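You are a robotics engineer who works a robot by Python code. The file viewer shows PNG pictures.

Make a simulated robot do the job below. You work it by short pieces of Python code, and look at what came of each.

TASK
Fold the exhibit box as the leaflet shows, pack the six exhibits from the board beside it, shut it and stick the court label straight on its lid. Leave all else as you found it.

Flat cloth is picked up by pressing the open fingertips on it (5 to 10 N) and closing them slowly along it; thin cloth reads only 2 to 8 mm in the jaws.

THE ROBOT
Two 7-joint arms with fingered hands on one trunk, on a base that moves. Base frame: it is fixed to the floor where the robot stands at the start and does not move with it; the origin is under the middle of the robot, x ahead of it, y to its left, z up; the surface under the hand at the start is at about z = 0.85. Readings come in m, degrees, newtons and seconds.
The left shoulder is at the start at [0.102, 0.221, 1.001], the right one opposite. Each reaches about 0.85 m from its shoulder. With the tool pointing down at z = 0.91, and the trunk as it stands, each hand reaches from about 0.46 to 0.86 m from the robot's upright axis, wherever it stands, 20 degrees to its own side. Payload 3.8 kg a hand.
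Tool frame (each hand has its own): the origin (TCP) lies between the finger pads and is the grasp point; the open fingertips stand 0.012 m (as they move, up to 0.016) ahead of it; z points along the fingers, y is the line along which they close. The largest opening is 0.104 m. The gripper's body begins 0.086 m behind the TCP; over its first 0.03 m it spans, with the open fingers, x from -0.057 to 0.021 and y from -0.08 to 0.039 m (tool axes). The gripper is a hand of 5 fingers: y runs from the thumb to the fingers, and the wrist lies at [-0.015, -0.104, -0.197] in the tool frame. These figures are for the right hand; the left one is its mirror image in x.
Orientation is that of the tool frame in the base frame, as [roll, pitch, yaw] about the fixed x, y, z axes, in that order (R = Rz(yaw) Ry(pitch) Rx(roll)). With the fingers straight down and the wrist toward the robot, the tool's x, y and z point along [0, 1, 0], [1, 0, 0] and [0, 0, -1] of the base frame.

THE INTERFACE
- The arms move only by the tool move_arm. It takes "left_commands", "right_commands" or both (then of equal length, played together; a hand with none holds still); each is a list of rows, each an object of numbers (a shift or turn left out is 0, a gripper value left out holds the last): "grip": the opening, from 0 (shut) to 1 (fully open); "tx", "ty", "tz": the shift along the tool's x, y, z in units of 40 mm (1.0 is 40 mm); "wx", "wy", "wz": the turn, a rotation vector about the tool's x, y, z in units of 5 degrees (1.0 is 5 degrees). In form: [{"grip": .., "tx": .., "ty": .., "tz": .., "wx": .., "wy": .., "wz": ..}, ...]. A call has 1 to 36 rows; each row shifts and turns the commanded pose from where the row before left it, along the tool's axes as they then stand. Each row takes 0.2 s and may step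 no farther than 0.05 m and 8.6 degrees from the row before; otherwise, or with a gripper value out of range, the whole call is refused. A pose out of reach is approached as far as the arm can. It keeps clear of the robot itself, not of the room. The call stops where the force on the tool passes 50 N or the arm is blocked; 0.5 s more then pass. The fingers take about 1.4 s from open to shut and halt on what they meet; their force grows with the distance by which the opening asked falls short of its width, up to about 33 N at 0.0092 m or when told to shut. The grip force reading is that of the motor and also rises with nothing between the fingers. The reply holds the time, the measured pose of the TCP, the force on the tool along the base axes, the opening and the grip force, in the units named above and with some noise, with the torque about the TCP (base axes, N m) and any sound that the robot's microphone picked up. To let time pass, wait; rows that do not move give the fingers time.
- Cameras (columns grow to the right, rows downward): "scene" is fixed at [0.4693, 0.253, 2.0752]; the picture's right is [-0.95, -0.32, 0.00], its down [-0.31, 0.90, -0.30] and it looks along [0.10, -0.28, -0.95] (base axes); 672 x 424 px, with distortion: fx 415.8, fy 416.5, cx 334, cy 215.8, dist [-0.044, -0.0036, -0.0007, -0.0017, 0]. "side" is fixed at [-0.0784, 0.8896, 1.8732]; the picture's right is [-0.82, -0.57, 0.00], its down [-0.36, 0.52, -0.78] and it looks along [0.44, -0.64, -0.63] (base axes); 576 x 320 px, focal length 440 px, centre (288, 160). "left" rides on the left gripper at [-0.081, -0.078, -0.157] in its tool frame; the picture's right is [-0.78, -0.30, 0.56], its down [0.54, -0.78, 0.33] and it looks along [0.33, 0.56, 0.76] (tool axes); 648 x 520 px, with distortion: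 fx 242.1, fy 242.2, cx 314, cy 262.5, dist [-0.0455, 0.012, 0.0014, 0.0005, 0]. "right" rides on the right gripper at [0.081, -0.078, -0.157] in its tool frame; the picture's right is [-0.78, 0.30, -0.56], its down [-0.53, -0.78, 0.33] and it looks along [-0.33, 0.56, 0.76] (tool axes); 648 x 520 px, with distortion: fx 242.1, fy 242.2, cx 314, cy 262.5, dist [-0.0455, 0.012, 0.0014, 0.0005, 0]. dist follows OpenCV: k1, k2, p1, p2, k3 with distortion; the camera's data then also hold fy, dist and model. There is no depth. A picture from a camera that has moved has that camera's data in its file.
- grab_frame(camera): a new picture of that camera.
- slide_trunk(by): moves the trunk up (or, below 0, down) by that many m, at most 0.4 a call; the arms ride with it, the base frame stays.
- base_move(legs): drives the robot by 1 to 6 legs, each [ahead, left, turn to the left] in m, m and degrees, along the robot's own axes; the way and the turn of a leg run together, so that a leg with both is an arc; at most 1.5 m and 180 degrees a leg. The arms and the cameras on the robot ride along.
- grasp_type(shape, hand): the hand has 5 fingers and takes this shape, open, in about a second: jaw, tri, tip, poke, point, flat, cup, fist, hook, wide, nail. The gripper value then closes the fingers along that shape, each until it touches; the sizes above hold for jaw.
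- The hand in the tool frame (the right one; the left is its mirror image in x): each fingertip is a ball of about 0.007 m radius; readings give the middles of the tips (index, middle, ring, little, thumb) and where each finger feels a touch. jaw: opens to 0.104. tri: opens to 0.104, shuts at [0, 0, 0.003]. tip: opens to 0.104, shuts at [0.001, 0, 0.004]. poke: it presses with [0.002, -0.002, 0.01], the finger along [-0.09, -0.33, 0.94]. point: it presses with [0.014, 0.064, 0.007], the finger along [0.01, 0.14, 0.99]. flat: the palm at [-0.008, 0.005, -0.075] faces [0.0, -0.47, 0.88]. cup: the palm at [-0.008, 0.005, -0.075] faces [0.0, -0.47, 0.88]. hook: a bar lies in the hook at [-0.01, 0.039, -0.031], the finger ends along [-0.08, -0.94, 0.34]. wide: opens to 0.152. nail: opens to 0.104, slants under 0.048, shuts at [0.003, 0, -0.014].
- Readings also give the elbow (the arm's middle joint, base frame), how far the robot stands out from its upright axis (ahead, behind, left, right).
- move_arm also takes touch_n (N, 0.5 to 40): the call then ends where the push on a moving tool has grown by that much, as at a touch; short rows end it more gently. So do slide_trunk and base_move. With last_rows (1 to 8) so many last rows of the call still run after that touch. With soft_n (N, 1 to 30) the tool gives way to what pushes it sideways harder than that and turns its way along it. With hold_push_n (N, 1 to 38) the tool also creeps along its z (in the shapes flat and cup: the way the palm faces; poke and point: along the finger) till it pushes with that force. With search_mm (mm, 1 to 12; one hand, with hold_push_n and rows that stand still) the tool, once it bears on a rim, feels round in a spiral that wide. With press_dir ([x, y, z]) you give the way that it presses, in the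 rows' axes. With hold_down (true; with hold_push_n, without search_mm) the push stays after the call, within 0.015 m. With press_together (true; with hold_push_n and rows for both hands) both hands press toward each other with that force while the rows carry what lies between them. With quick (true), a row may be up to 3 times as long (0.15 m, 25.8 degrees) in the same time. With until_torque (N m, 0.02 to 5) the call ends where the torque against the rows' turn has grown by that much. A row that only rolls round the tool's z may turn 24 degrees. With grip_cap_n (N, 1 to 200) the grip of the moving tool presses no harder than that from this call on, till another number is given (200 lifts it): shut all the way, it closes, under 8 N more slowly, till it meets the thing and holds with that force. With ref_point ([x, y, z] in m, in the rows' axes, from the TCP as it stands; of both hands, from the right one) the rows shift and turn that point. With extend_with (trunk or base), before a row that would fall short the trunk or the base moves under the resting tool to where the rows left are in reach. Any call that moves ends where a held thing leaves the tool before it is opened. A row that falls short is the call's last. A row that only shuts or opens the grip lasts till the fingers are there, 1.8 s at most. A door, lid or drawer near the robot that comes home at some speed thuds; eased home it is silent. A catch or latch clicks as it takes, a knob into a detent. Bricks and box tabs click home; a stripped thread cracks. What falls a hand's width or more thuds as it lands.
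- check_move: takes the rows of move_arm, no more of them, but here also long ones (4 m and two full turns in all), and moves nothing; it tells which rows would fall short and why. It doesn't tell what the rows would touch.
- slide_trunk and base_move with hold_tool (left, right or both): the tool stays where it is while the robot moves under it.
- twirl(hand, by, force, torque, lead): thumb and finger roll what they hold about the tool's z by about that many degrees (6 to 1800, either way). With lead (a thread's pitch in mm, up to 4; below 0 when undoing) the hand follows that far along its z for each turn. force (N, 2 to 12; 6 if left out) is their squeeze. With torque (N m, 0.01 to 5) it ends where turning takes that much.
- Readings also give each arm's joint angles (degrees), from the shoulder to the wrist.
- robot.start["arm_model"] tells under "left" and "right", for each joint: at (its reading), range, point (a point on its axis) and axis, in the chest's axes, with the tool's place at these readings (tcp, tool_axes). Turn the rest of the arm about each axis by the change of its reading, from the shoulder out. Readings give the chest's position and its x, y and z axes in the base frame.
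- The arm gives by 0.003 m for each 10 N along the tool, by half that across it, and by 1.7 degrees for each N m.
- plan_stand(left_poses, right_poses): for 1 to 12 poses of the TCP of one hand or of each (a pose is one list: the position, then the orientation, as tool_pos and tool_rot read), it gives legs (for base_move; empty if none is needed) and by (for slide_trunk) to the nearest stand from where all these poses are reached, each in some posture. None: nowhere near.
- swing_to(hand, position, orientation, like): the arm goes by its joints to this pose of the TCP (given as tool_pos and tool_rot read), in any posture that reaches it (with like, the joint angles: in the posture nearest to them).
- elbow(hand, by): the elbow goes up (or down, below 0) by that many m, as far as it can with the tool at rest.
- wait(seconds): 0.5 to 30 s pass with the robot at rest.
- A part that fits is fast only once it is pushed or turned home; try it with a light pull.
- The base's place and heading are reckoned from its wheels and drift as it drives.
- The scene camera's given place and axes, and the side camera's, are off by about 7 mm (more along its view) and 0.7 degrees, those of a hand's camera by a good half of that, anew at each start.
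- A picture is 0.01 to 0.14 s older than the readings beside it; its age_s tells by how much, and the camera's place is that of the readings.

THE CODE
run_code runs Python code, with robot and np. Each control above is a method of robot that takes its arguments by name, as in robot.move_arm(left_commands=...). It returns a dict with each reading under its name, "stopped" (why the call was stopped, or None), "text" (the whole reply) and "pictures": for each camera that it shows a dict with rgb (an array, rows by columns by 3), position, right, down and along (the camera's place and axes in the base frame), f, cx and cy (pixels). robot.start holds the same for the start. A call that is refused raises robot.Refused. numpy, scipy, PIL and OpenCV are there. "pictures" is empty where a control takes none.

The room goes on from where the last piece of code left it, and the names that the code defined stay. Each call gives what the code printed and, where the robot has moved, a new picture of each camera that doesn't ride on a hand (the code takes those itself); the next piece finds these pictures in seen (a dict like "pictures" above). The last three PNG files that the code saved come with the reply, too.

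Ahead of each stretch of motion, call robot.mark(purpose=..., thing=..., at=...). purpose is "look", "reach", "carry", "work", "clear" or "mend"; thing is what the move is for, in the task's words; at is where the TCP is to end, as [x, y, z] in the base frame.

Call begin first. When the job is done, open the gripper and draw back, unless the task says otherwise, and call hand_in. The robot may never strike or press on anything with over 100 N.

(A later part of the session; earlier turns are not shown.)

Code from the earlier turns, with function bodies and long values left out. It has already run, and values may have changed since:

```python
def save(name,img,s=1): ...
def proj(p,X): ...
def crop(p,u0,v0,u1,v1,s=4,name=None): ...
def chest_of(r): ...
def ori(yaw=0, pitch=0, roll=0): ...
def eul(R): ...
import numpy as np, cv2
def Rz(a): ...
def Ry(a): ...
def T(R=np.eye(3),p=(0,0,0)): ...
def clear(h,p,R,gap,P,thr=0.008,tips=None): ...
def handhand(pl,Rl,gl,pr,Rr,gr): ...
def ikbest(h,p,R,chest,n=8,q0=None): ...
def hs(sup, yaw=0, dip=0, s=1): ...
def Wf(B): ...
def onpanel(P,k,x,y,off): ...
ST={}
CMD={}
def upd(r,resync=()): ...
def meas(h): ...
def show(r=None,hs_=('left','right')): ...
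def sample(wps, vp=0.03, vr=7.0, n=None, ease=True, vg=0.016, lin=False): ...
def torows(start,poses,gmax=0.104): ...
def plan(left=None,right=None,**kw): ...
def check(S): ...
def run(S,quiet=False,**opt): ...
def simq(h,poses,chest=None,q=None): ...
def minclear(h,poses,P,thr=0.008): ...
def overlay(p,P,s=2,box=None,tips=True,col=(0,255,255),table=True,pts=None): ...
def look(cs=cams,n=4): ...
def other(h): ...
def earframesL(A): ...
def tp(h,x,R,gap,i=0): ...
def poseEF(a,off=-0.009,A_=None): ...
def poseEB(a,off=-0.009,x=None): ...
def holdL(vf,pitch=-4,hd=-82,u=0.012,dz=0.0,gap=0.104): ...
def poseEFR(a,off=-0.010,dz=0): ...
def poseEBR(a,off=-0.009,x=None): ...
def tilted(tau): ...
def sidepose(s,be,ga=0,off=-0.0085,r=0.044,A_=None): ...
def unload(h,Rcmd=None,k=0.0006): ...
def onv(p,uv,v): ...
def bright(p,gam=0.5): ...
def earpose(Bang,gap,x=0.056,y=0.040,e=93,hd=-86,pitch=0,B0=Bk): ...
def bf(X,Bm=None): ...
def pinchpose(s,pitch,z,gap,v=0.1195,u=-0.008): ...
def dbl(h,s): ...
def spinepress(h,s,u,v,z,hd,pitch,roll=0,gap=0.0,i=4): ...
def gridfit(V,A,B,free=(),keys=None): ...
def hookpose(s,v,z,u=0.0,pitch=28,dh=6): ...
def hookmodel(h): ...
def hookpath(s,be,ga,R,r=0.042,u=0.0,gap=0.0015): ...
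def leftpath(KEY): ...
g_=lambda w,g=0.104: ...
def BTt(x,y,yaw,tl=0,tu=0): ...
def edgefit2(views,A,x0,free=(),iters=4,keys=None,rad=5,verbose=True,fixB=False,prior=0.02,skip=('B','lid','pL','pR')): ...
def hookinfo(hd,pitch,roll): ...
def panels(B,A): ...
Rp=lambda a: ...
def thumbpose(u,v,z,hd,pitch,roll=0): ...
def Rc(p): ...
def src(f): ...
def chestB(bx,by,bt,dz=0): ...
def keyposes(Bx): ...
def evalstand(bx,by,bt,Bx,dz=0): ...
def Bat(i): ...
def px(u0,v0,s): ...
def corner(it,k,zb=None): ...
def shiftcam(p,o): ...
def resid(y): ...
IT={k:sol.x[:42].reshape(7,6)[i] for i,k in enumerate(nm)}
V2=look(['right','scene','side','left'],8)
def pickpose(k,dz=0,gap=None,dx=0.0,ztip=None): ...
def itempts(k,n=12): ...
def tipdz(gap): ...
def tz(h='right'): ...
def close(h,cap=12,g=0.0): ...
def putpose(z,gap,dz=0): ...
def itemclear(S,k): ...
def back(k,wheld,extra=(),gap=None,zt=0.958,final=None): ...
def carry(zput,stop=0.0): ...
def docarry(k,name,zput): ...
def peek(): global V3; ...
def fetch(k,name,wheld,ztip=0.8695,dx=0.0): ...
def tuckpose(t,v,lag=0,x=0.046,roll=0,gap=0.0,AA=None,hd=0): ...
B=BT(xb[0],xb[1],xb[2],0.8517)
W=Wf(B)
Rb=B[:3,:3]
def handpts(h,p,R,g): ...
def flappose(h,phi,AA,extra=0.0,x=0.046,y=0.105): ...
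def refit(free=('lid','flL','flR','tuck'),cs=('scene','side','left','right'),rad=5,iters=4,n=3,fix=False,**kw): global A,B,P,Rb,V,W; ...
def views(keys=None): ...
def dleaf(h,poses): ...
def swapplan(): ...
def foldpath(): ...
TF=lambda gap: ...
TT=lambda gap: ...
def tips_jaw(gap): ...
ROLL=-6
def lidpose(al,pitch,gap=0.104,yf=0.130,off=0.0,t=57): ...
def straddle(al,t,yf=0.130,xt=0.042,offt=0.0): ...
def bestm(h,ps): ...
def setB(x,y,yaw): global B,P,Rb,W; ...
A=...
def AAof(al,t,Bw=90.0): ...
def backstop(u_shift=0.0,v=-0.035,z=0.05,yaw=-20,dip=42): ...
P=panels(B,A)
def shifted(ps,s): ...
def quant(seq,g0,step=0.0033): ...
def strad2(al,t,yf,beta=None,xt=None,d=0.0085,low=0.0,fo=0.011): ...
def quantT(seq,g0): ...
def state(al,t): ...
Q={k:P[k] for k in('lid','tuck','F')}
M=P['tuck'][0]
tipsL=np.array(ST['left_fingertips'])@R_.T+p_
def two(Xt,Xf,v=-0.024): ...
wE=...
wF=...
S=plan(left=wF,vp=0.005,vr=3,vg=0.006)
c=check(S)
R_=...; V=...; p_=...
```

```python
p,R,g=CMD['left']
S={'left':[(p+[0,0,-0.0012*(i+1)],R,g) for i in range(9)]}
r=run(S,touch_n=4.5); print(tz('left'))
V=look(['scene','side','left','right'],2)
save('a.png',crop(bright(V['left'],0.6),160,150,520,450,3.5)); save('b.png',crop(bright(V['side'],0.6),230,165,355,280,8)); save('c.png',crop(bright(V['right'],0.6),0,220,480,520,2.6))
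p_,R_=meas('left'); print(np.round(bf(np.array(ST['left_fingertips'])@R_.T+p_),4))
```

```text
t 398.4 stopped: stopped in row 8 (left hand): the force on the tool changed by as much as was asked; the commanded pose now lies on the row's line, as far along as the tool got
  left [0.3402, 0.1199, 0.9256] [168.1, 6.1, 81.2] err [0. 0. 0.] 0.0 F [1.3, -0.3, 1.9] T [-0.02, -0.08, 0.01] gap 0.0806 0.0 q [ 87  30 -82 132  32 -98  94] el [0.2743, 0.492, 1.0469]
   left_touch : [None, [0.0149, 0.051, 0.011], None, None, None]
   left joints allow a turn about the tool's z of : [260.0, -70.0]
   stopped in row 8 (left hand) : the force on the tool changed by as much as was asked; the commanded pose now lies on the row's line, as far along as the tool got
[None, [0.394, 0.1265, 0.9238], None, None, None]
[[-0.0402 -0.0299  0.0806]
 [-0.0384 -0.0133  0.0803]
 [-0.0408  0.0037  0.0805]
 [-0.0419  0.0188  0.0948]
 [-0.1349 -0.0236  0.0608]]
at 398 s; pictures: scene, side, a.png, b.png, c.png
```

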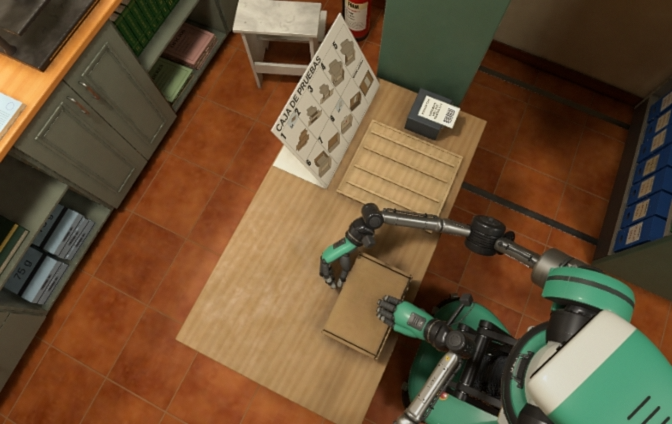

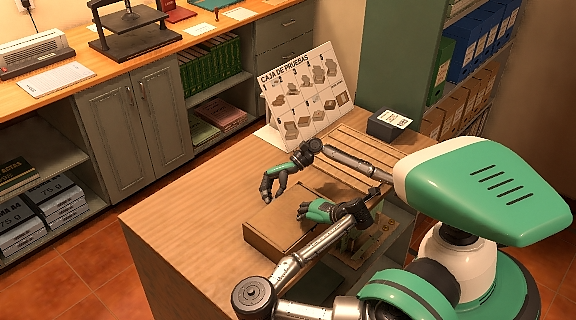

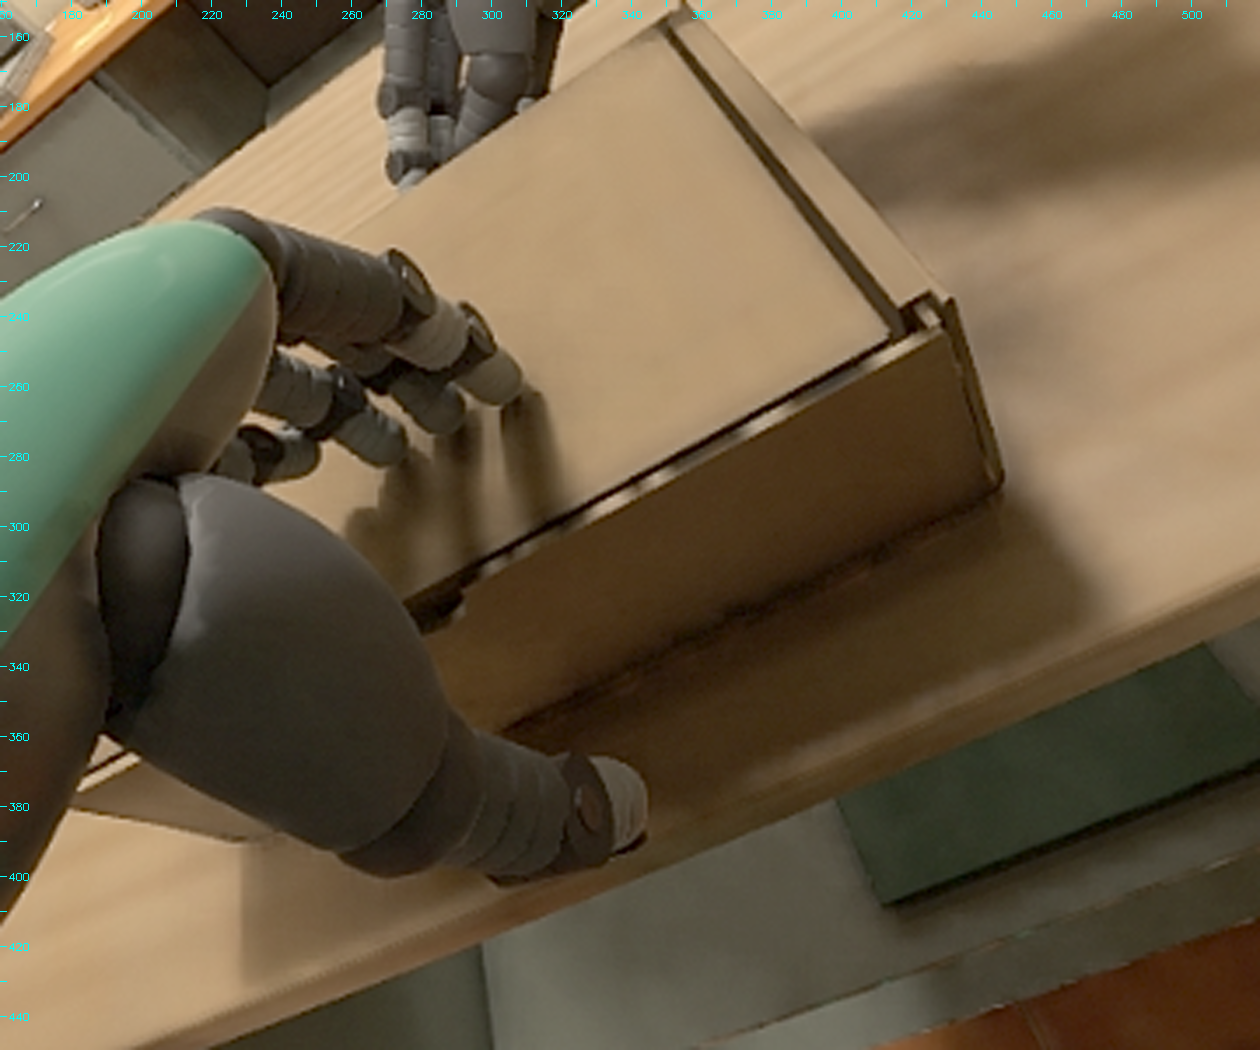

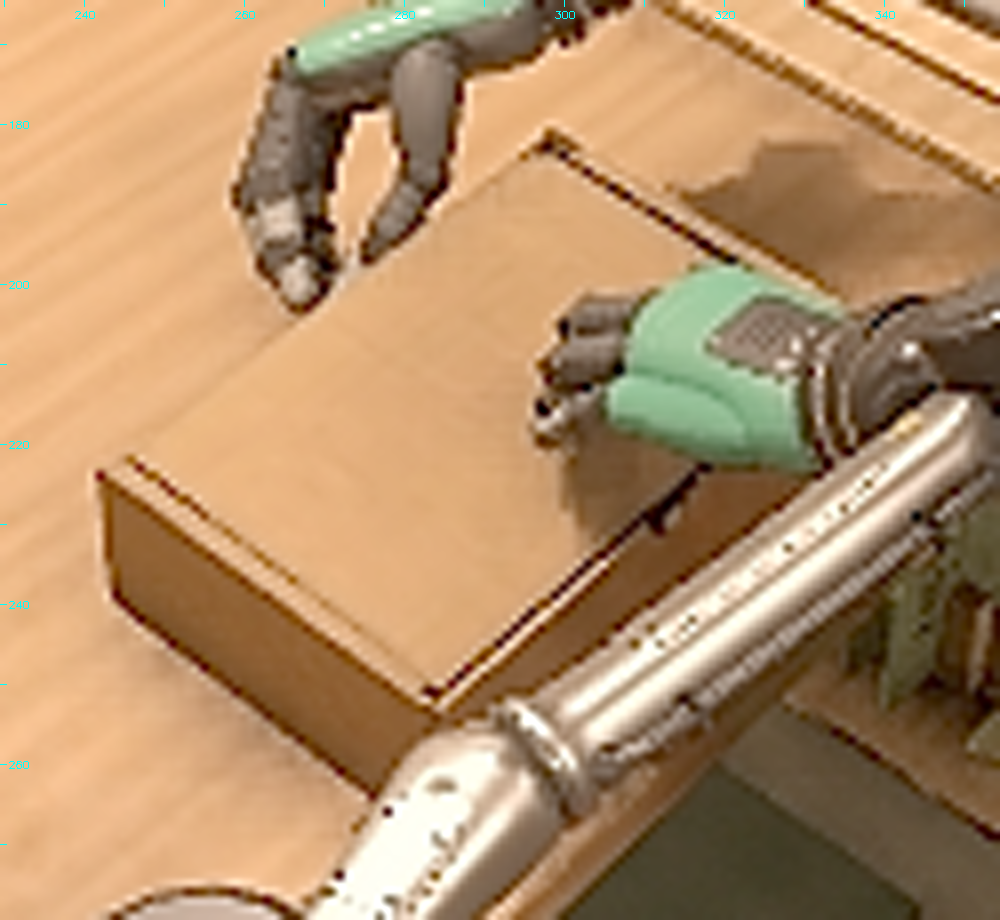

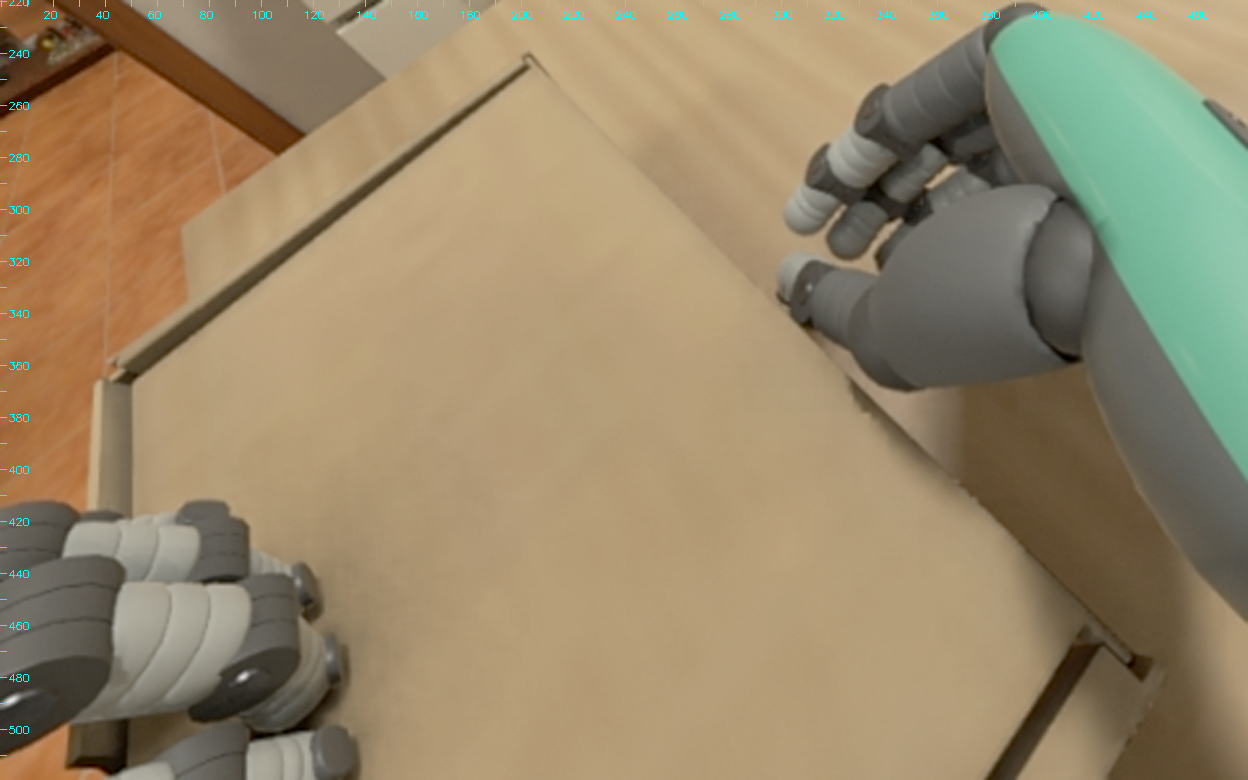

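```python
A.update(B=90,lid=92,tuck=84,flL=90,flR=90)
refit(free=('lid','F'),rad=4,iters=4,n=4)
V=look(['scene','side'],8)
save('a.png',np.hstack([crop(V['scene'],395,80,475,150,10),crop(V['side'],355,95,425,150,700/55)[:700]]))
save('b.png',np.hstack([crop(bright(V2['left'],0.7),180,0,250,100,8),crop(bright(V2['right'],0.7),360,360,480,500,800/140)[:800]]))
lab=IT['la']; LY=lab[2]
for dip in (12,16,22):
    Rg=ori(LY,90-dip); pg=corner(lab,'FL')*0.5+corner(lab,'FR')*0.5+Rz(LY)@[0.012,0,0]
    b=ikbest('right',pg,Rg,chest_of(ST),6,np.radians(ST['right_joint angles'])); print(dip,np.round(np.degrees(b[1])),b[2],np.round(b[4][3],2),clear('right',pg,Rg,0.02,{},0.04))
    pp=W(-0.042,-0.02,0.075+0.1*np.sin(np.radians(dip))); Rp_=Rb@ori(0,90-dip)
    b=ikbest('right',pp,Rp_,chest_of(ST),10,np.radians(ST['right_joint angles'])); print('  put',np.round(np.degrees(b[1])),b[2],round(b[5]),np.round(b[4][3],2),clear('right',pp,Rp_,0.002,P,0.015))
    print('  ',robot.check_move(right_commands=torows(CMD['right'],[(W(0.1,-0.2,0.15),CMD['right'][1],0.004),(W(-0.05,-0.25,0.15),Rp_,0.004),(pp,Rp_,0.004)]))['text'][:400])
```

```text
fit [0.4235, 0.1335, -8.4384] {'lid': 91.3, 'F': 93.2} n 393 med 0.94
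12 [  18.   30.   51.   67.  129.  -57. -101.] 5.0699133873615424e-05 [-0.03 -0.2   0.87] [(20.7, 'table', 'wrist')]
  put [  -2.    8.  -42.  122. -111.  -41.   92.] 5.9316786013933776e-05 22 [-0.1  -0.05  0.82] [(4.2, 'F', 'thumb'), (5.8, 'lid', 'thumb'), (5.8, 'tuck', 'thumb'), (6.7, 'lid', 'thumb_tip')]
   right hand would fall short: row 2, 3 (row 2: joint 4 at its end (1 is at the shoulder); short by 0.04 m and 26.0 degrees; another posture of the arm reaches the last pose; with extend_with the robot looks for a place from which the rows are in reach)
right fingertips at the last pose, as now bent (base frame): [[0.386, 0.124, 0.955], [0.383, 0.108, 0.955], [0.377, 0.092, 0.957], [0.363, 0.079, 0.
16 [ 15.  31.  50.  70. 127. -54. -97.] 1.4492980038554878e-05 [-0.04 -0.21  0.87] [(30.3, 'table', 'wrist')]
  put [  3.  12. -46. 126. -96. -47.  80.] 3.627147576831582e-05 18 [-0.08 -0.07  0.82] [(13.3, 'F', 'thumb'), (13.4, 'lid', 'thumb_tip'), (14.3, 'lid', 'thumb'), (14.9, 'tuck', 'thumb')]
   right hand would fall short: row 2, 3 (row 2: joint 4 at its end (1 is at the shoulder); short by 0.043 m and 26.0 degrees; another posture of the arm reaches the last pose; with extend_with the robot looks for a place from which the rows are in reach)
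right fingertips at the last pose, as now bent (base frame): [[0.386, 0.124, 0.962], [0.384, 0.108, 0.962], [0.378, 0.092, 0.964], [0.364, 0.079, 0
22 [ 11.  34.  48.  74. 123. -50. -90.] 2.0894436741267586e-06 [-0.05 -0.21  0.88] []
  put [ 14.  19. -53. 130. -77. -59.  68.] 9.38733680964899e-06 14 [-0.03 -0.11  0.82] []
   right hand would fall short: row 2, 3 (row 2: joint 4 at its end (1 is at the shoulder); short by 0.044 m and 26.0 degrees; another posture of the arm reaches the last pose; with extend_with the robot looks for a place from which the rows are in reach)
right fingertips at the last pose, as now bent (base frame): [[0.387, 0.124, 0.971], [0.384, 0.107, 0.971], [0.379, 0.092, 0.973], [0.366, 0.079, 0
at 398 s; pictures: scene, side, a.png, b.png
```

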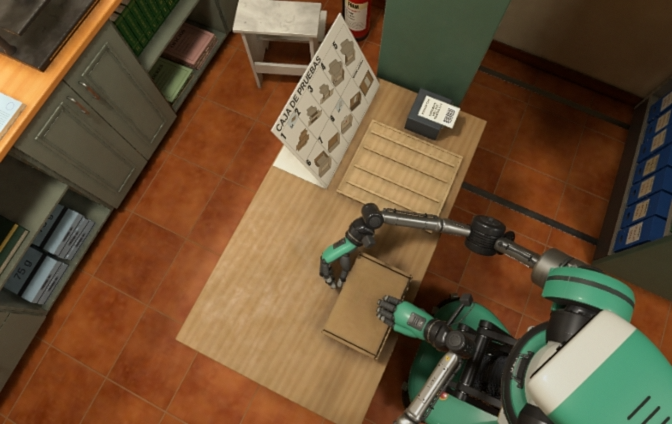

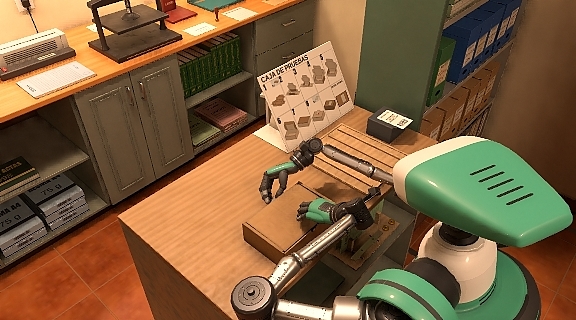

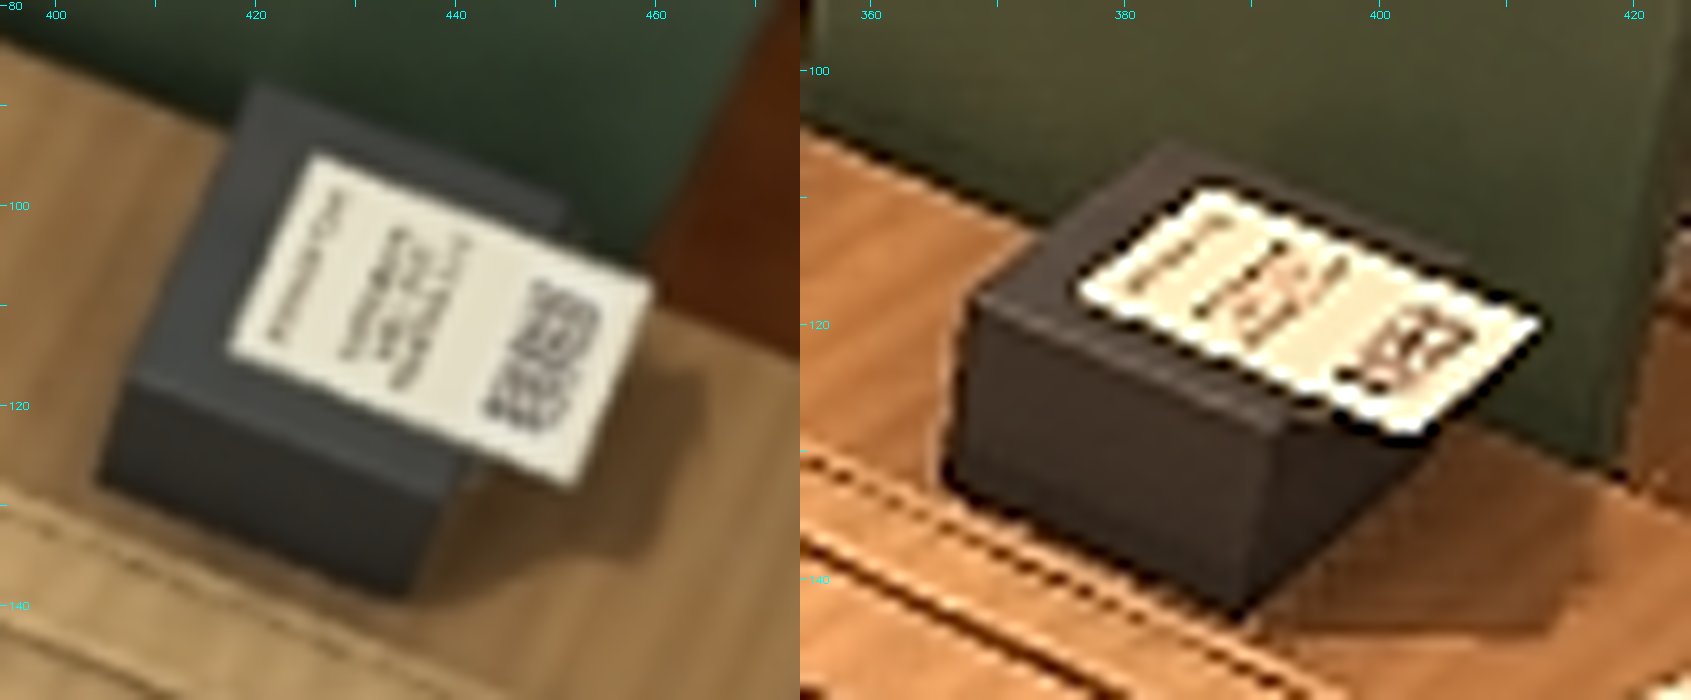

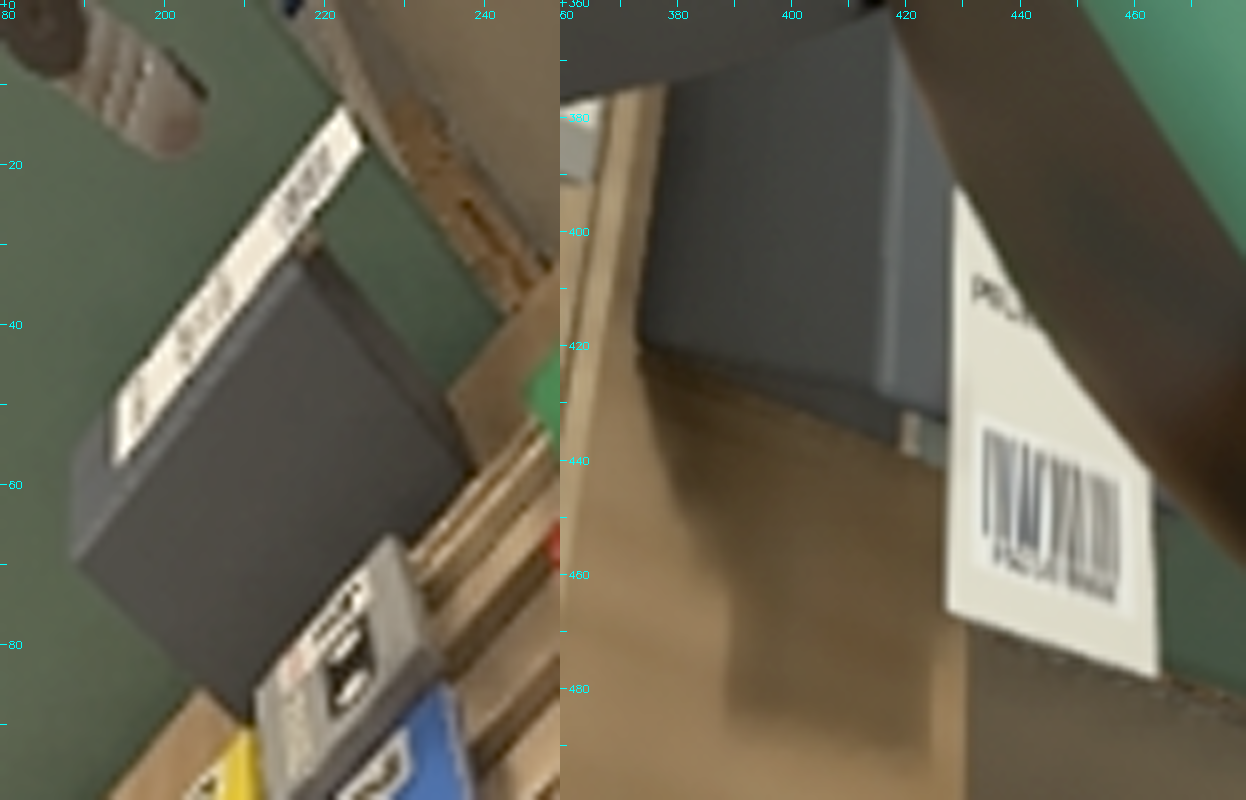

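```python
A.update(B=90,lid=92,tuck=84,F=86); setB(0.4305,0.1322,-7.5)
DIP=16
Rg=ori(LY,90-DIP); pg=corner(lab,'FL')*0.5+corner(lab,'FR')*0.5+Rz(LY)@[0.012,0,0]
def labelpath(Bx):
    Wk=Wf(Bx); Rk=Bx[:3,:3]
    w1=[(W(0.125,-0.10,0.11),Rb@hs(0,-12,36,-1),0.01),(np.array([0.44,-0.17,1.02]),Rb@hs(-25,35,30,-1),0.02),(np.array([0.33,-0.38,1.0]),ori(0,62)@Ry(12),0.03),(pg+Rz(LY)@[-0.06,0,0.016],Rg,0.03),(pg,Rg,0.03)]
    pp=Wk(-0.042,-0.02,0.075+0.1*np.sin(np.radians(DIP))); Rp_=Rk@ori(0,90-DIP)
    w2=[(pg+[-0.02,0,0.07],Rg,0.0),(np.array([0.36,-0.25,1.02]),ori(-5,72),0),(pp+[0,-0.05,0.05],Rp_,0),(pp,Rp_,0),(pp+Rk@[-0.06,0,0.005],Rp_,0)]
    return w1,w2
w1,w2=labelpath(B)
s1=sample([tuple(CMD['right'])]+w1,vp=0.035); s2=sample([s1[-1]]+w2,vp=0.035)
print(len(s1),len(s2)); check({'right':s1}); check({'right':s1+s2})
for o in simq('right',s1+s2)[::3]: print(o)
```

```text
24 24
check 24 rows: every row is in reach
right fingertips at the last pose, as now bent (base frame): [[0.346, -0.496, 0.931], [0.344, -0.513, 0.931], [0.339, -0.529, 0.933], [0.327, -0.542, 0.938], [0.339, -0.501, 0.913]]
check 48 rows: every row is in reach
right fingertips at the last pose, as now bent (base frame): [[0.334, 0.13, 0.967], [0.332, 0.114, 0.967], [0.326, 0.098, 0.969], [0.313, 0.085, 0.973], [0.327, 0.125, 0.949]]
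(array([ 63,  21, -33,  68,  86, -67,  10]), np.float64(0.2), np.float64(0.0), array([ 0.17, -0.15,  0.95]))
(array([ 60,  31, -27,  78,  84, -64,  25]), np.float64(0.0), np.float64(0.0), array([ 0.14, -0.2 ,  0.96]))
(array([ 43,  48, -15, 100,  80, -50,  36]), np.float64(0.1), np.float64(0.0), array([ 0.05, -0.26,  0.95]))
(array([  7,  60,  14, 117,  73, -33,  47]), np.float64(0.0), np.float64(0.0), array([-0.06, -0.29,  0.96]))
(array([-10,  51,  35, 116,  93, -30,   4]), np.float64(0.0), np.float64(0.0), array([-0.12, -0.27,  0.94]))
(array([ -5,  38,  46, 107, 110, -44, -41]), np.float64(0.0), np.float64(0.0), array([-0.11, -0.22,  0.89]))
(array([  3,  31,  55,  92, 118, -55, -70]), np.float64(0.0), np.float64(0.0), array([-0.09, -0.2 ,  0.87]))
(array([ 11,  27,  59,  77, 121, -59, -90]), np.float64(0.0), np.float64(0.0), array([-0.06, -0.19,  0.86]))
(array([ 17,  29,  54,  73, 120, -56, -91]), np.float64(0.0), np.float64(0.0), array([-0.03, -0.2 ,  0.87]))
(array([ 12,  31,  55,  84, 118, -50, -80]), np.float64(0.0), np.float64(0.0), array([-0.05, -0.21,  0.87]))
(array([  3,  22,  49, 108, 109, -37, -69]), np.float64(0.0), np.float64(0.0), array([-0.09, -0.16,  0.84]))
(array([ -9,  18,  35, 130,  88, -18, -51]), np.float64(0.0), np.float64(0.0), array([-0.13, -0.13,  0.84]))
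(array([ -7,   1,  19, 141,  53, -19, -38]), np.float64(0.1), np.float64(0.0), array([-0.12, -0.04,  0.82]))
(array([-12, -20,  -2, 142,  50, -16, -65]), np.float64(4.5), np.float64(0.7), array([-0.12,  0.08,  0.84]))
(array([-18, -21, -23, 137, -23,  -2,  -9]), np.float64(0.1), np.float64(0.0), array([-0.14,  0.09,  0.86]))
(array([-18, -14, -32, 126,  40,  18, -73]), np.float64(0.0), np.float64(0.0), array([-0.16,  0.07,  0.85]))
at 398 s; pictures: scene, side
```

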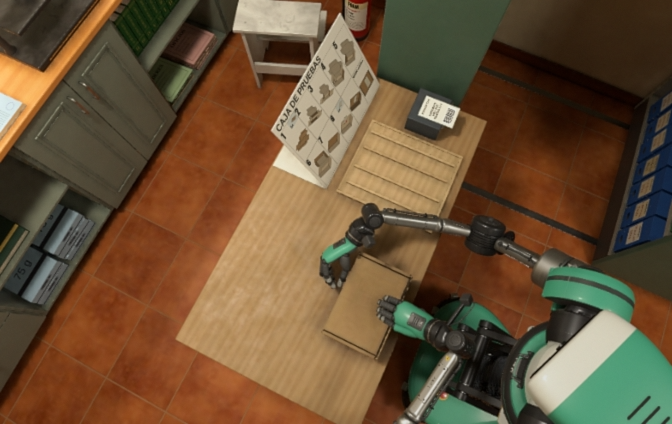

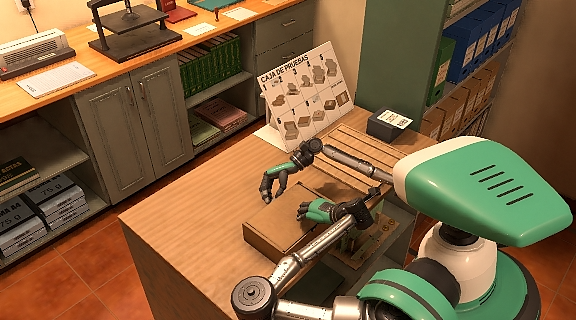

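```python
def rect(c,yaw,a,b,R=None): return (T(Rz(yaw) if R is None else R,c),[(-a,-b),(a,-b),(a,b),(-a,b)])
lc=np.r_[lab[:2],lab[5]]
ENV={'label':rect(lc,LY,0.0576,0.0383),'disp':rect(lc+Rz(LY)@[0.028,0,-0.003],LY,0.05,0.056),'dispF':rect(lc+Rz(LY)@[-0.025,0,-0.038],0,0.036,0.056,Rz(LY)@Ry(90)),'board':rect([0.444,-0.29,0.864],-7.5,0.16,0.14)}
w1[3]=(pg+Rz(LY)@[-0.062,0.003,0.018],Rg,0.03)
S=plan(right=w1[:4],vp=0.035)
print(minclear('right',S['right'],{**P,**ENV},0.02),min(handhand(*CMD['left'],*s) for s in S['right']),dleaf('right',S['right']))
c=check(S)
if 'every row' in c['text']:
    robot.mark(purpose='reach',thing='court label',at=[float(x) for x in pg])
    r=run(S)
    r=robot.grasp_type(shape='tri',hand='right'); ST.clear(); upd(r); CMD['right'][2]=0.104; show(r); print(ST['right_fingertips'])
    V4=look(['right','scene','side','left'],4)
    lp=np.concatenate([itempts('la')])
    save('a.png',overlay(bright(V4['right'],0.7),{},2.2,table=False,pts=lp))
```

```text
[(6.1, 0, 'B', 'thumb_tip'), (7.4, 0, 'B', 'thumb'), (10.0, 0, 'lid', 'thumb'), (14.1, 1, 'lid', 'thumb_tip')] (121.9, 'middle_tip', 'thumb_tip') 0.15553463209030238
check 23 rows: every row is in reach
right fingertips at the last pose, as now bent (base frame): [[0.284, -0.487, 0.949], [0.283, -0.504, 0.949], [0.278, -0.52, 0.951], [0.265, -0.533, 0.955], [0.278, -0.492, 0.931]]
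t 403.5 stopped: None
  right [0.2788, -0.4912, 0.9425] [105.5, -0.1, 84.5] err [-0.2  0.8 -1.7] 0.5 F [-0.5, 0.2, 0.5] T [0.01, -0.04, 0.03] gap 0.0292 0.1 q [ 11  25  62  81 119 -60 -88] el [-0.057, -0.1789, 0.8547]
   left_touch : [None, [0.0147, 0.0515, 0.0118], None, None, None]
   right joints allow a turn about the tool's z of : [40.0, -110.0]
t 404.4 stopped: None
  left [0.3406, 0.1198, 0.9258] [168.0, 6.0, 81.3] err [ 0.4 -0.1  0.2] 0.2 F [-0.6, 0.4, 1.0] T [0.0, -0.07, 0.02] gap 0.0813 0.1 q [ 87  30 -82 132  32 -98  94] el [0.2743, 0.492, 1.0469]
  right [0.2789, -0.4913, 0.9422] [105.6, -0.1, 84.5] err [-0.1  0.7 -2. ] 0.4 F [-0.2, 0.3, -1.1] T [0.01, -0.03, -0.01] gap 0.0977 0.0 q [ 11  25  62  81 119 -60 -88] el [-0.057, -0.1815, 0.8517]
   left_touch : [None, [0.0152, 0.0512, 0.0122], None, None, None]
[[0.0086, 0.058, 0.0027], [-0.0091, 0.0585, 0.0039], [-0.0251, -0.0073, -0.0522], [-0.037, -0.0097, -0.0559], [-0.0004, -0.0585, 0.0019]]
at 405 s; pictures: scene, side, a.png
```

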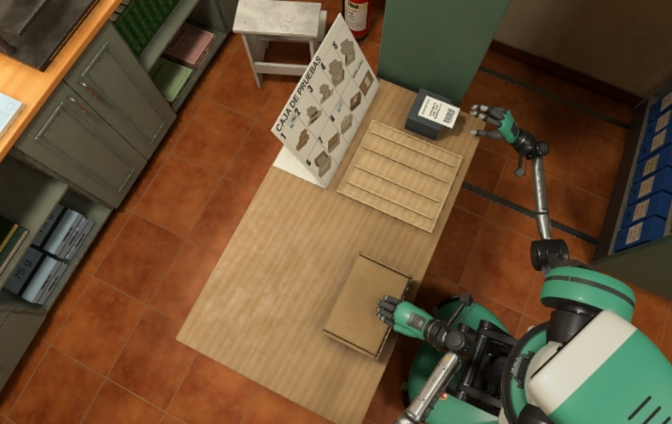

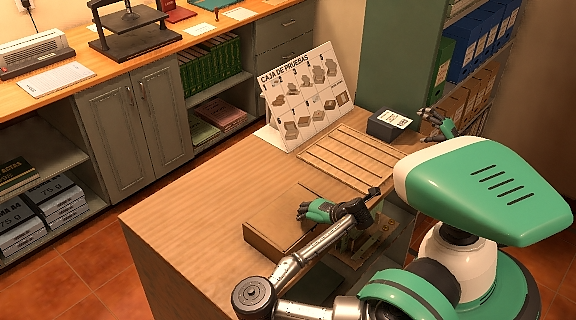

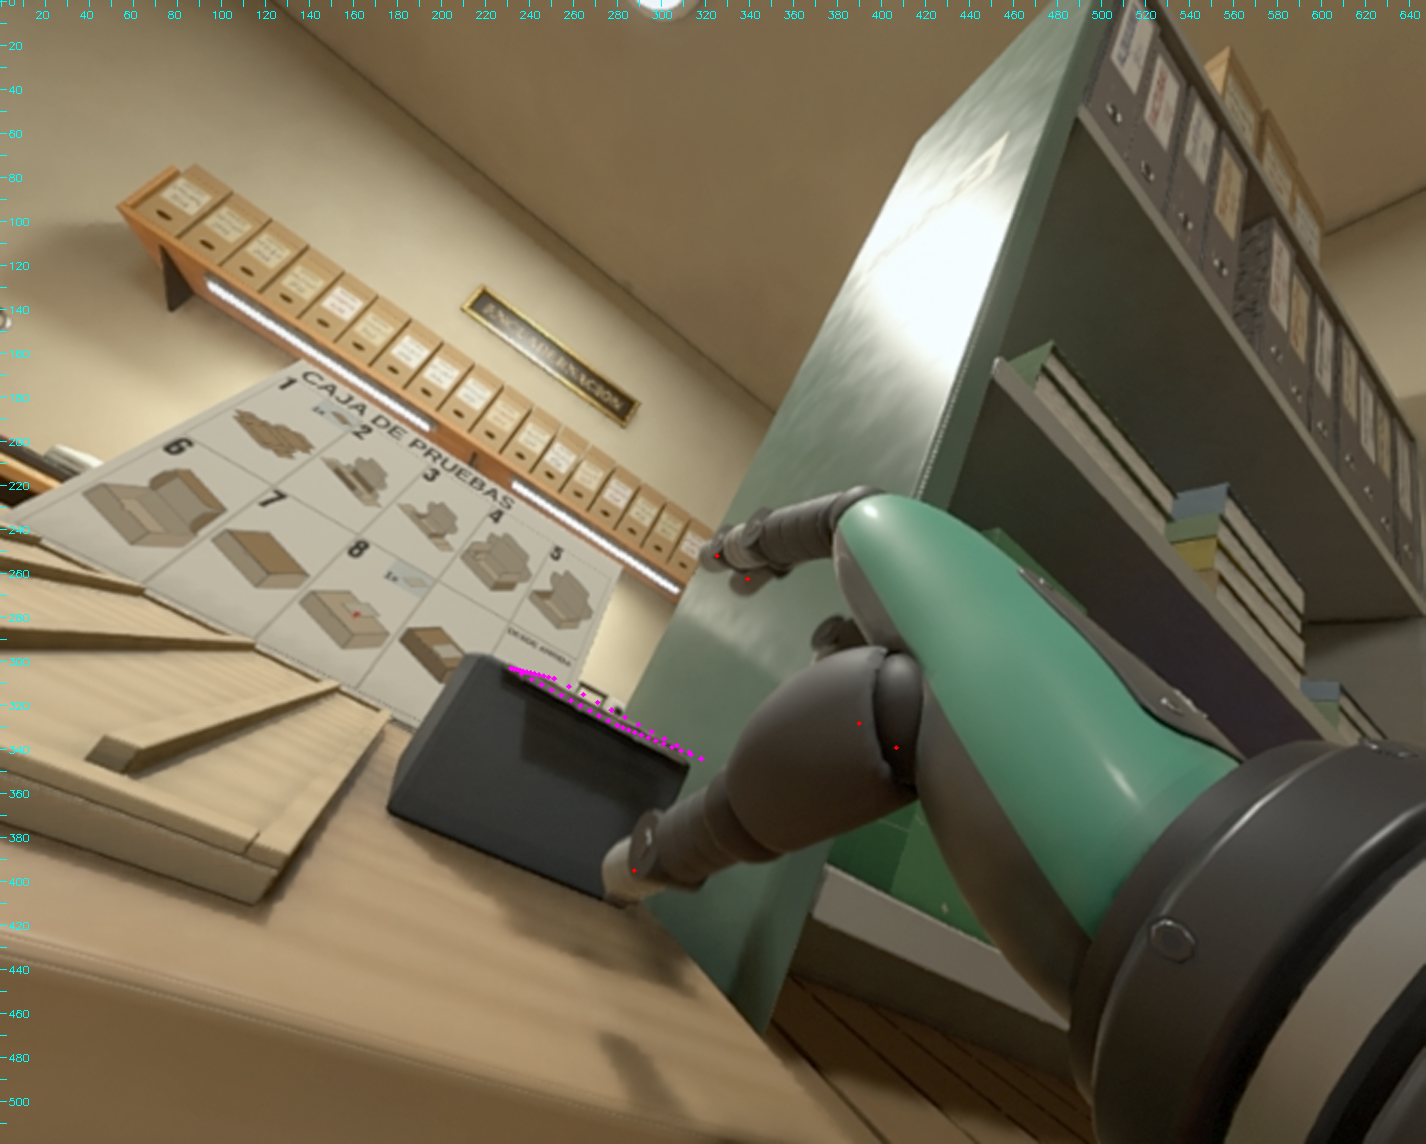

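```python
import inspect
V5=look(n=4)
for c in V5: print(c, V5[c]['position'])
pts=itempts('la')
print(np.round(pts,4))
save('a.png',bright(V5['right'],0.8) if False else V5['right']['rgb'],1.6)
uv=proj(V5['scene'],np.array([lab[0],lab[1],0.926])); print(uv)
uv2=proj(V5['side'],np.array([lab[0],lab[1],0.926])); print(uv2)
u,v=np.round(uv).astype(int).ravel()
a=crop(V5['scene'],max(u-60,0),max(v-50,0),u+60,v+50,7)
save('b.png',a)
u,v=np.round(uv2).astype(int).ravel()
a=crop(V5['side'],max(u-60,0),max(v-50,0),u+60,v+50,7)
save('c.png',a)
```

```text
scene [0.46513452 0.25385727 2.08225423]
side [-0.08796869  0.87870154  1.87250185]
left [0.22882425 0.06893741 1.05619987]
right [ 0.11957367 -0.3924873   0.91343078]
[[ 0.4467 -0.4728  0.9262]
 [ 0.4461 -0.4797  0.9262]
 [ 0.4454 -0.4866  0.9262]
 [ 0.4447 -0.4935  0.9262]
 [ 0.4441 -0.5005  0.9262]
 [ 0.4434 -0.5074  0.9262]
 [ 0.4427 -0.5143  0.9262]
 [ 0.4421 -0.5212  0.9262]
 [ 0.4414 -0.5282  0.9262]
 [ 0.4407 -0.5351  0.9262]
 [ 0.4401 -0.542   0.9262]
 [ 0.4394 -0.5489  0.9262]
 [ 0.4394 -0.5489  0.9262]
 [ 0.429  -0.5479  0.9262]
 [ 0.4186 -0.5469  0.9262]
 [ 0.4081 -0.5459  0.9262]
 [ 0.3977 -0.5449  0.9262]
 [ 0.3873 -0.5439  0.9262]
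 [ 0.3769 -0.5429  0.9262]
 [ 0.3665 -0.5419  0.9262]
 [ 0.356  -0.5409  0.9262]
 [ 0.3456 -0.5399  0.9262]
 [ 0.3352 -0.5389  0.9262]
 [ 0.3248 -0.5379  0.9262]
 [ 0.3248 -0.5379  0.9262]
 [ 0.3255 -0.531   0.9262]
 [ 0.3261 -0.524   0.9262]
 [ 0.3268 -0.5171  0.9262]
 [ 0.3275 -0.5102  0.9262]
 [ 0.3281 -0.5033  0.9262]
 [ 0.3288 -0.4964  0.9262]
 [ 0.3295 -0.4894  0.9262]
 [ 0.3301 -0.4825  0.9262]
 [ 0.3308 -0.4756  0.9262]
 [ 0.3315 -0.4687  0.9262]
 [ 0.3321 -0.4617  0.9262]
 [ 0.3321 -0.4617  0.9262]
 [ 0.3425 -0.4627  0.9262]
 [ 0.353  -0.4637  0.9262]
 [ 0.3634 -0.4647  0.9262]
 [ 0.3738 -0.4657  0.9262]
 [ 0.3842 -0.4667  0.9262]
 [ 0.3946 -0.4678  0.9262]
 [ 0.4051 -0.4688  0.9262]
 [ 0.4155 -0.4698  0.9262]
 [ 0.4259 -0.4708  0.9262]
 [ 0.4363 -0.4718  0.9262]
 [ 0.4467 -0.4728  0.9262]]
[438.87393957 111.11640635]
[394.70874776 118.5591718 ]
at 405 s; pictures: a.png, b.png, c.png
```

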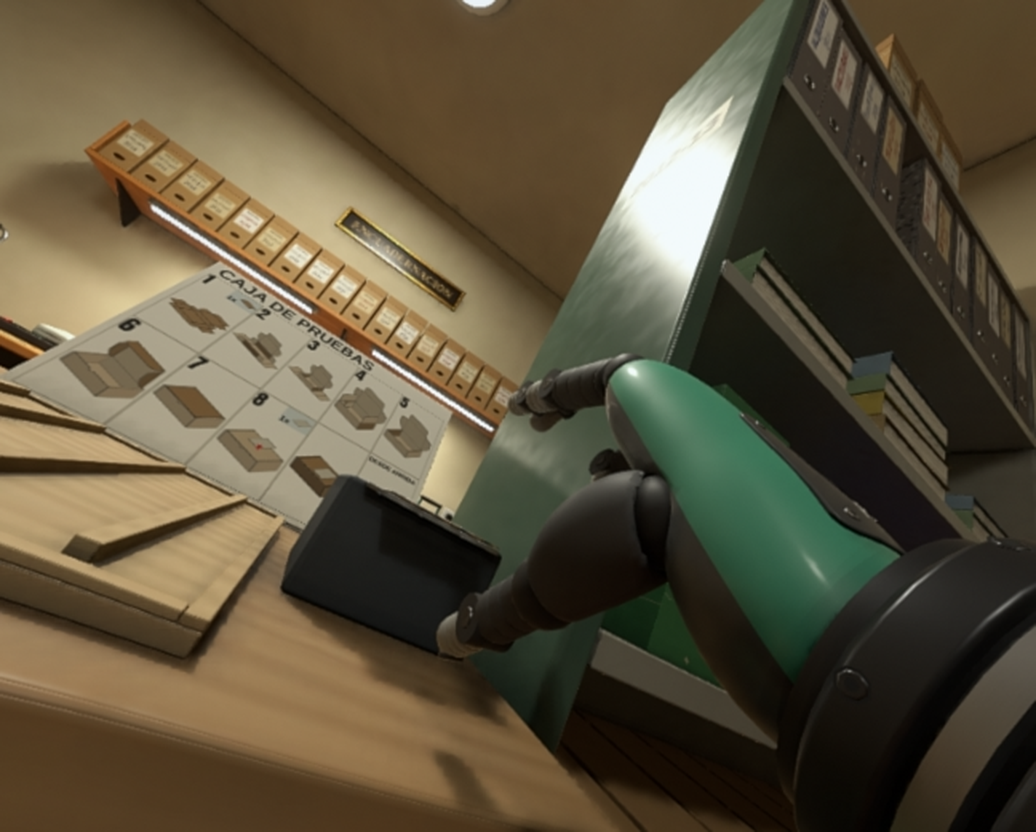

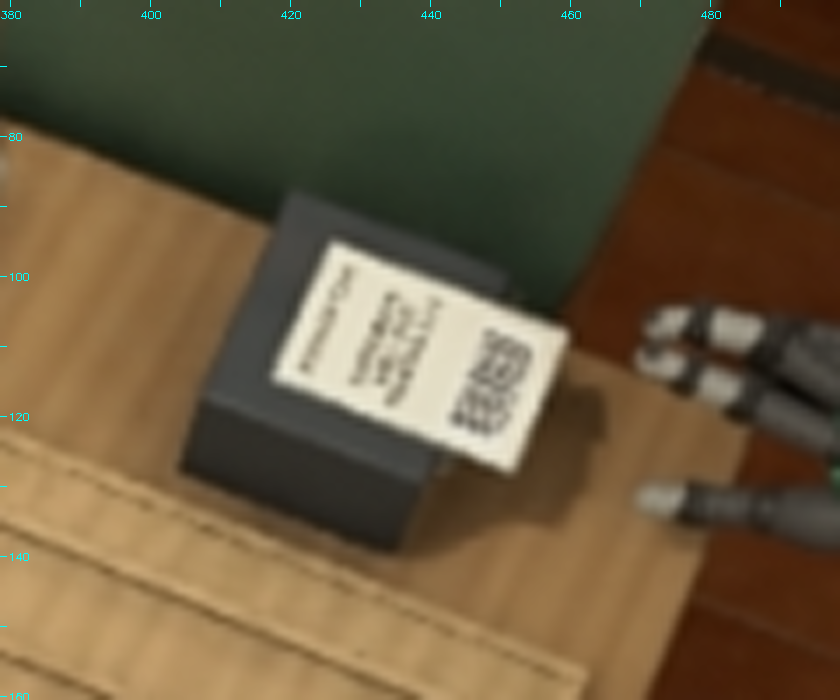

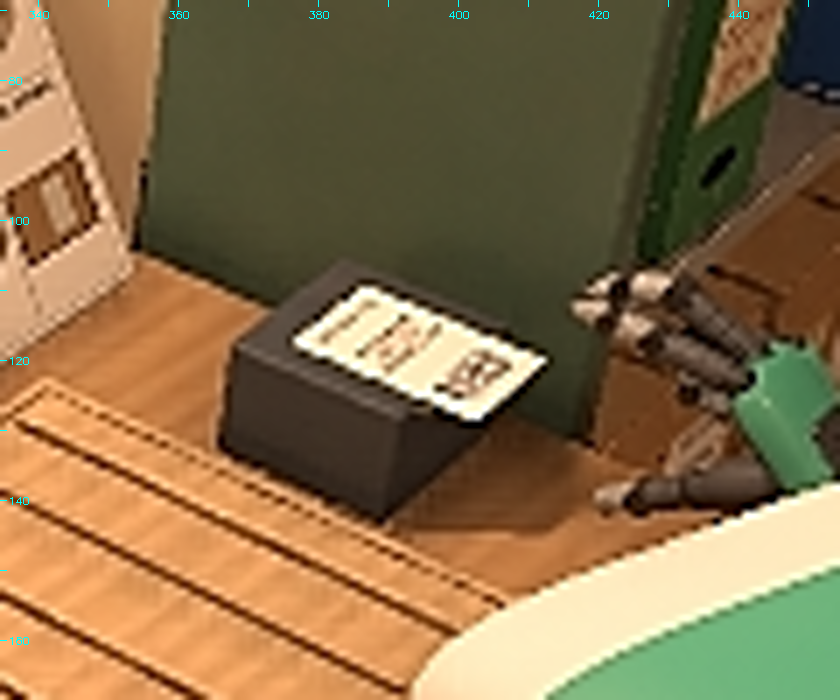

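```python
p=V5['right']
pb=dict(p); pb['rgb']=(255*(p['rgb']/255.)**0.55).astype(np.uint8)
a=crop(pb,190,280,330,390,7)
f=lambda X:np.round(((proj(p,X)-[190,280]+.5)*7-.5)).astype(int)
a2=a.copy()
for x in f(pts): cv2.circle(a2,tuple(int(k) for k in x),2,(255,0,255),-1)
save('a.png',np.vstack([a,a2])[::1])
save('b.png',crop(pb,110,230,290,340,6))
```

```text
at 405 s; pictures: a.png, b.png
```

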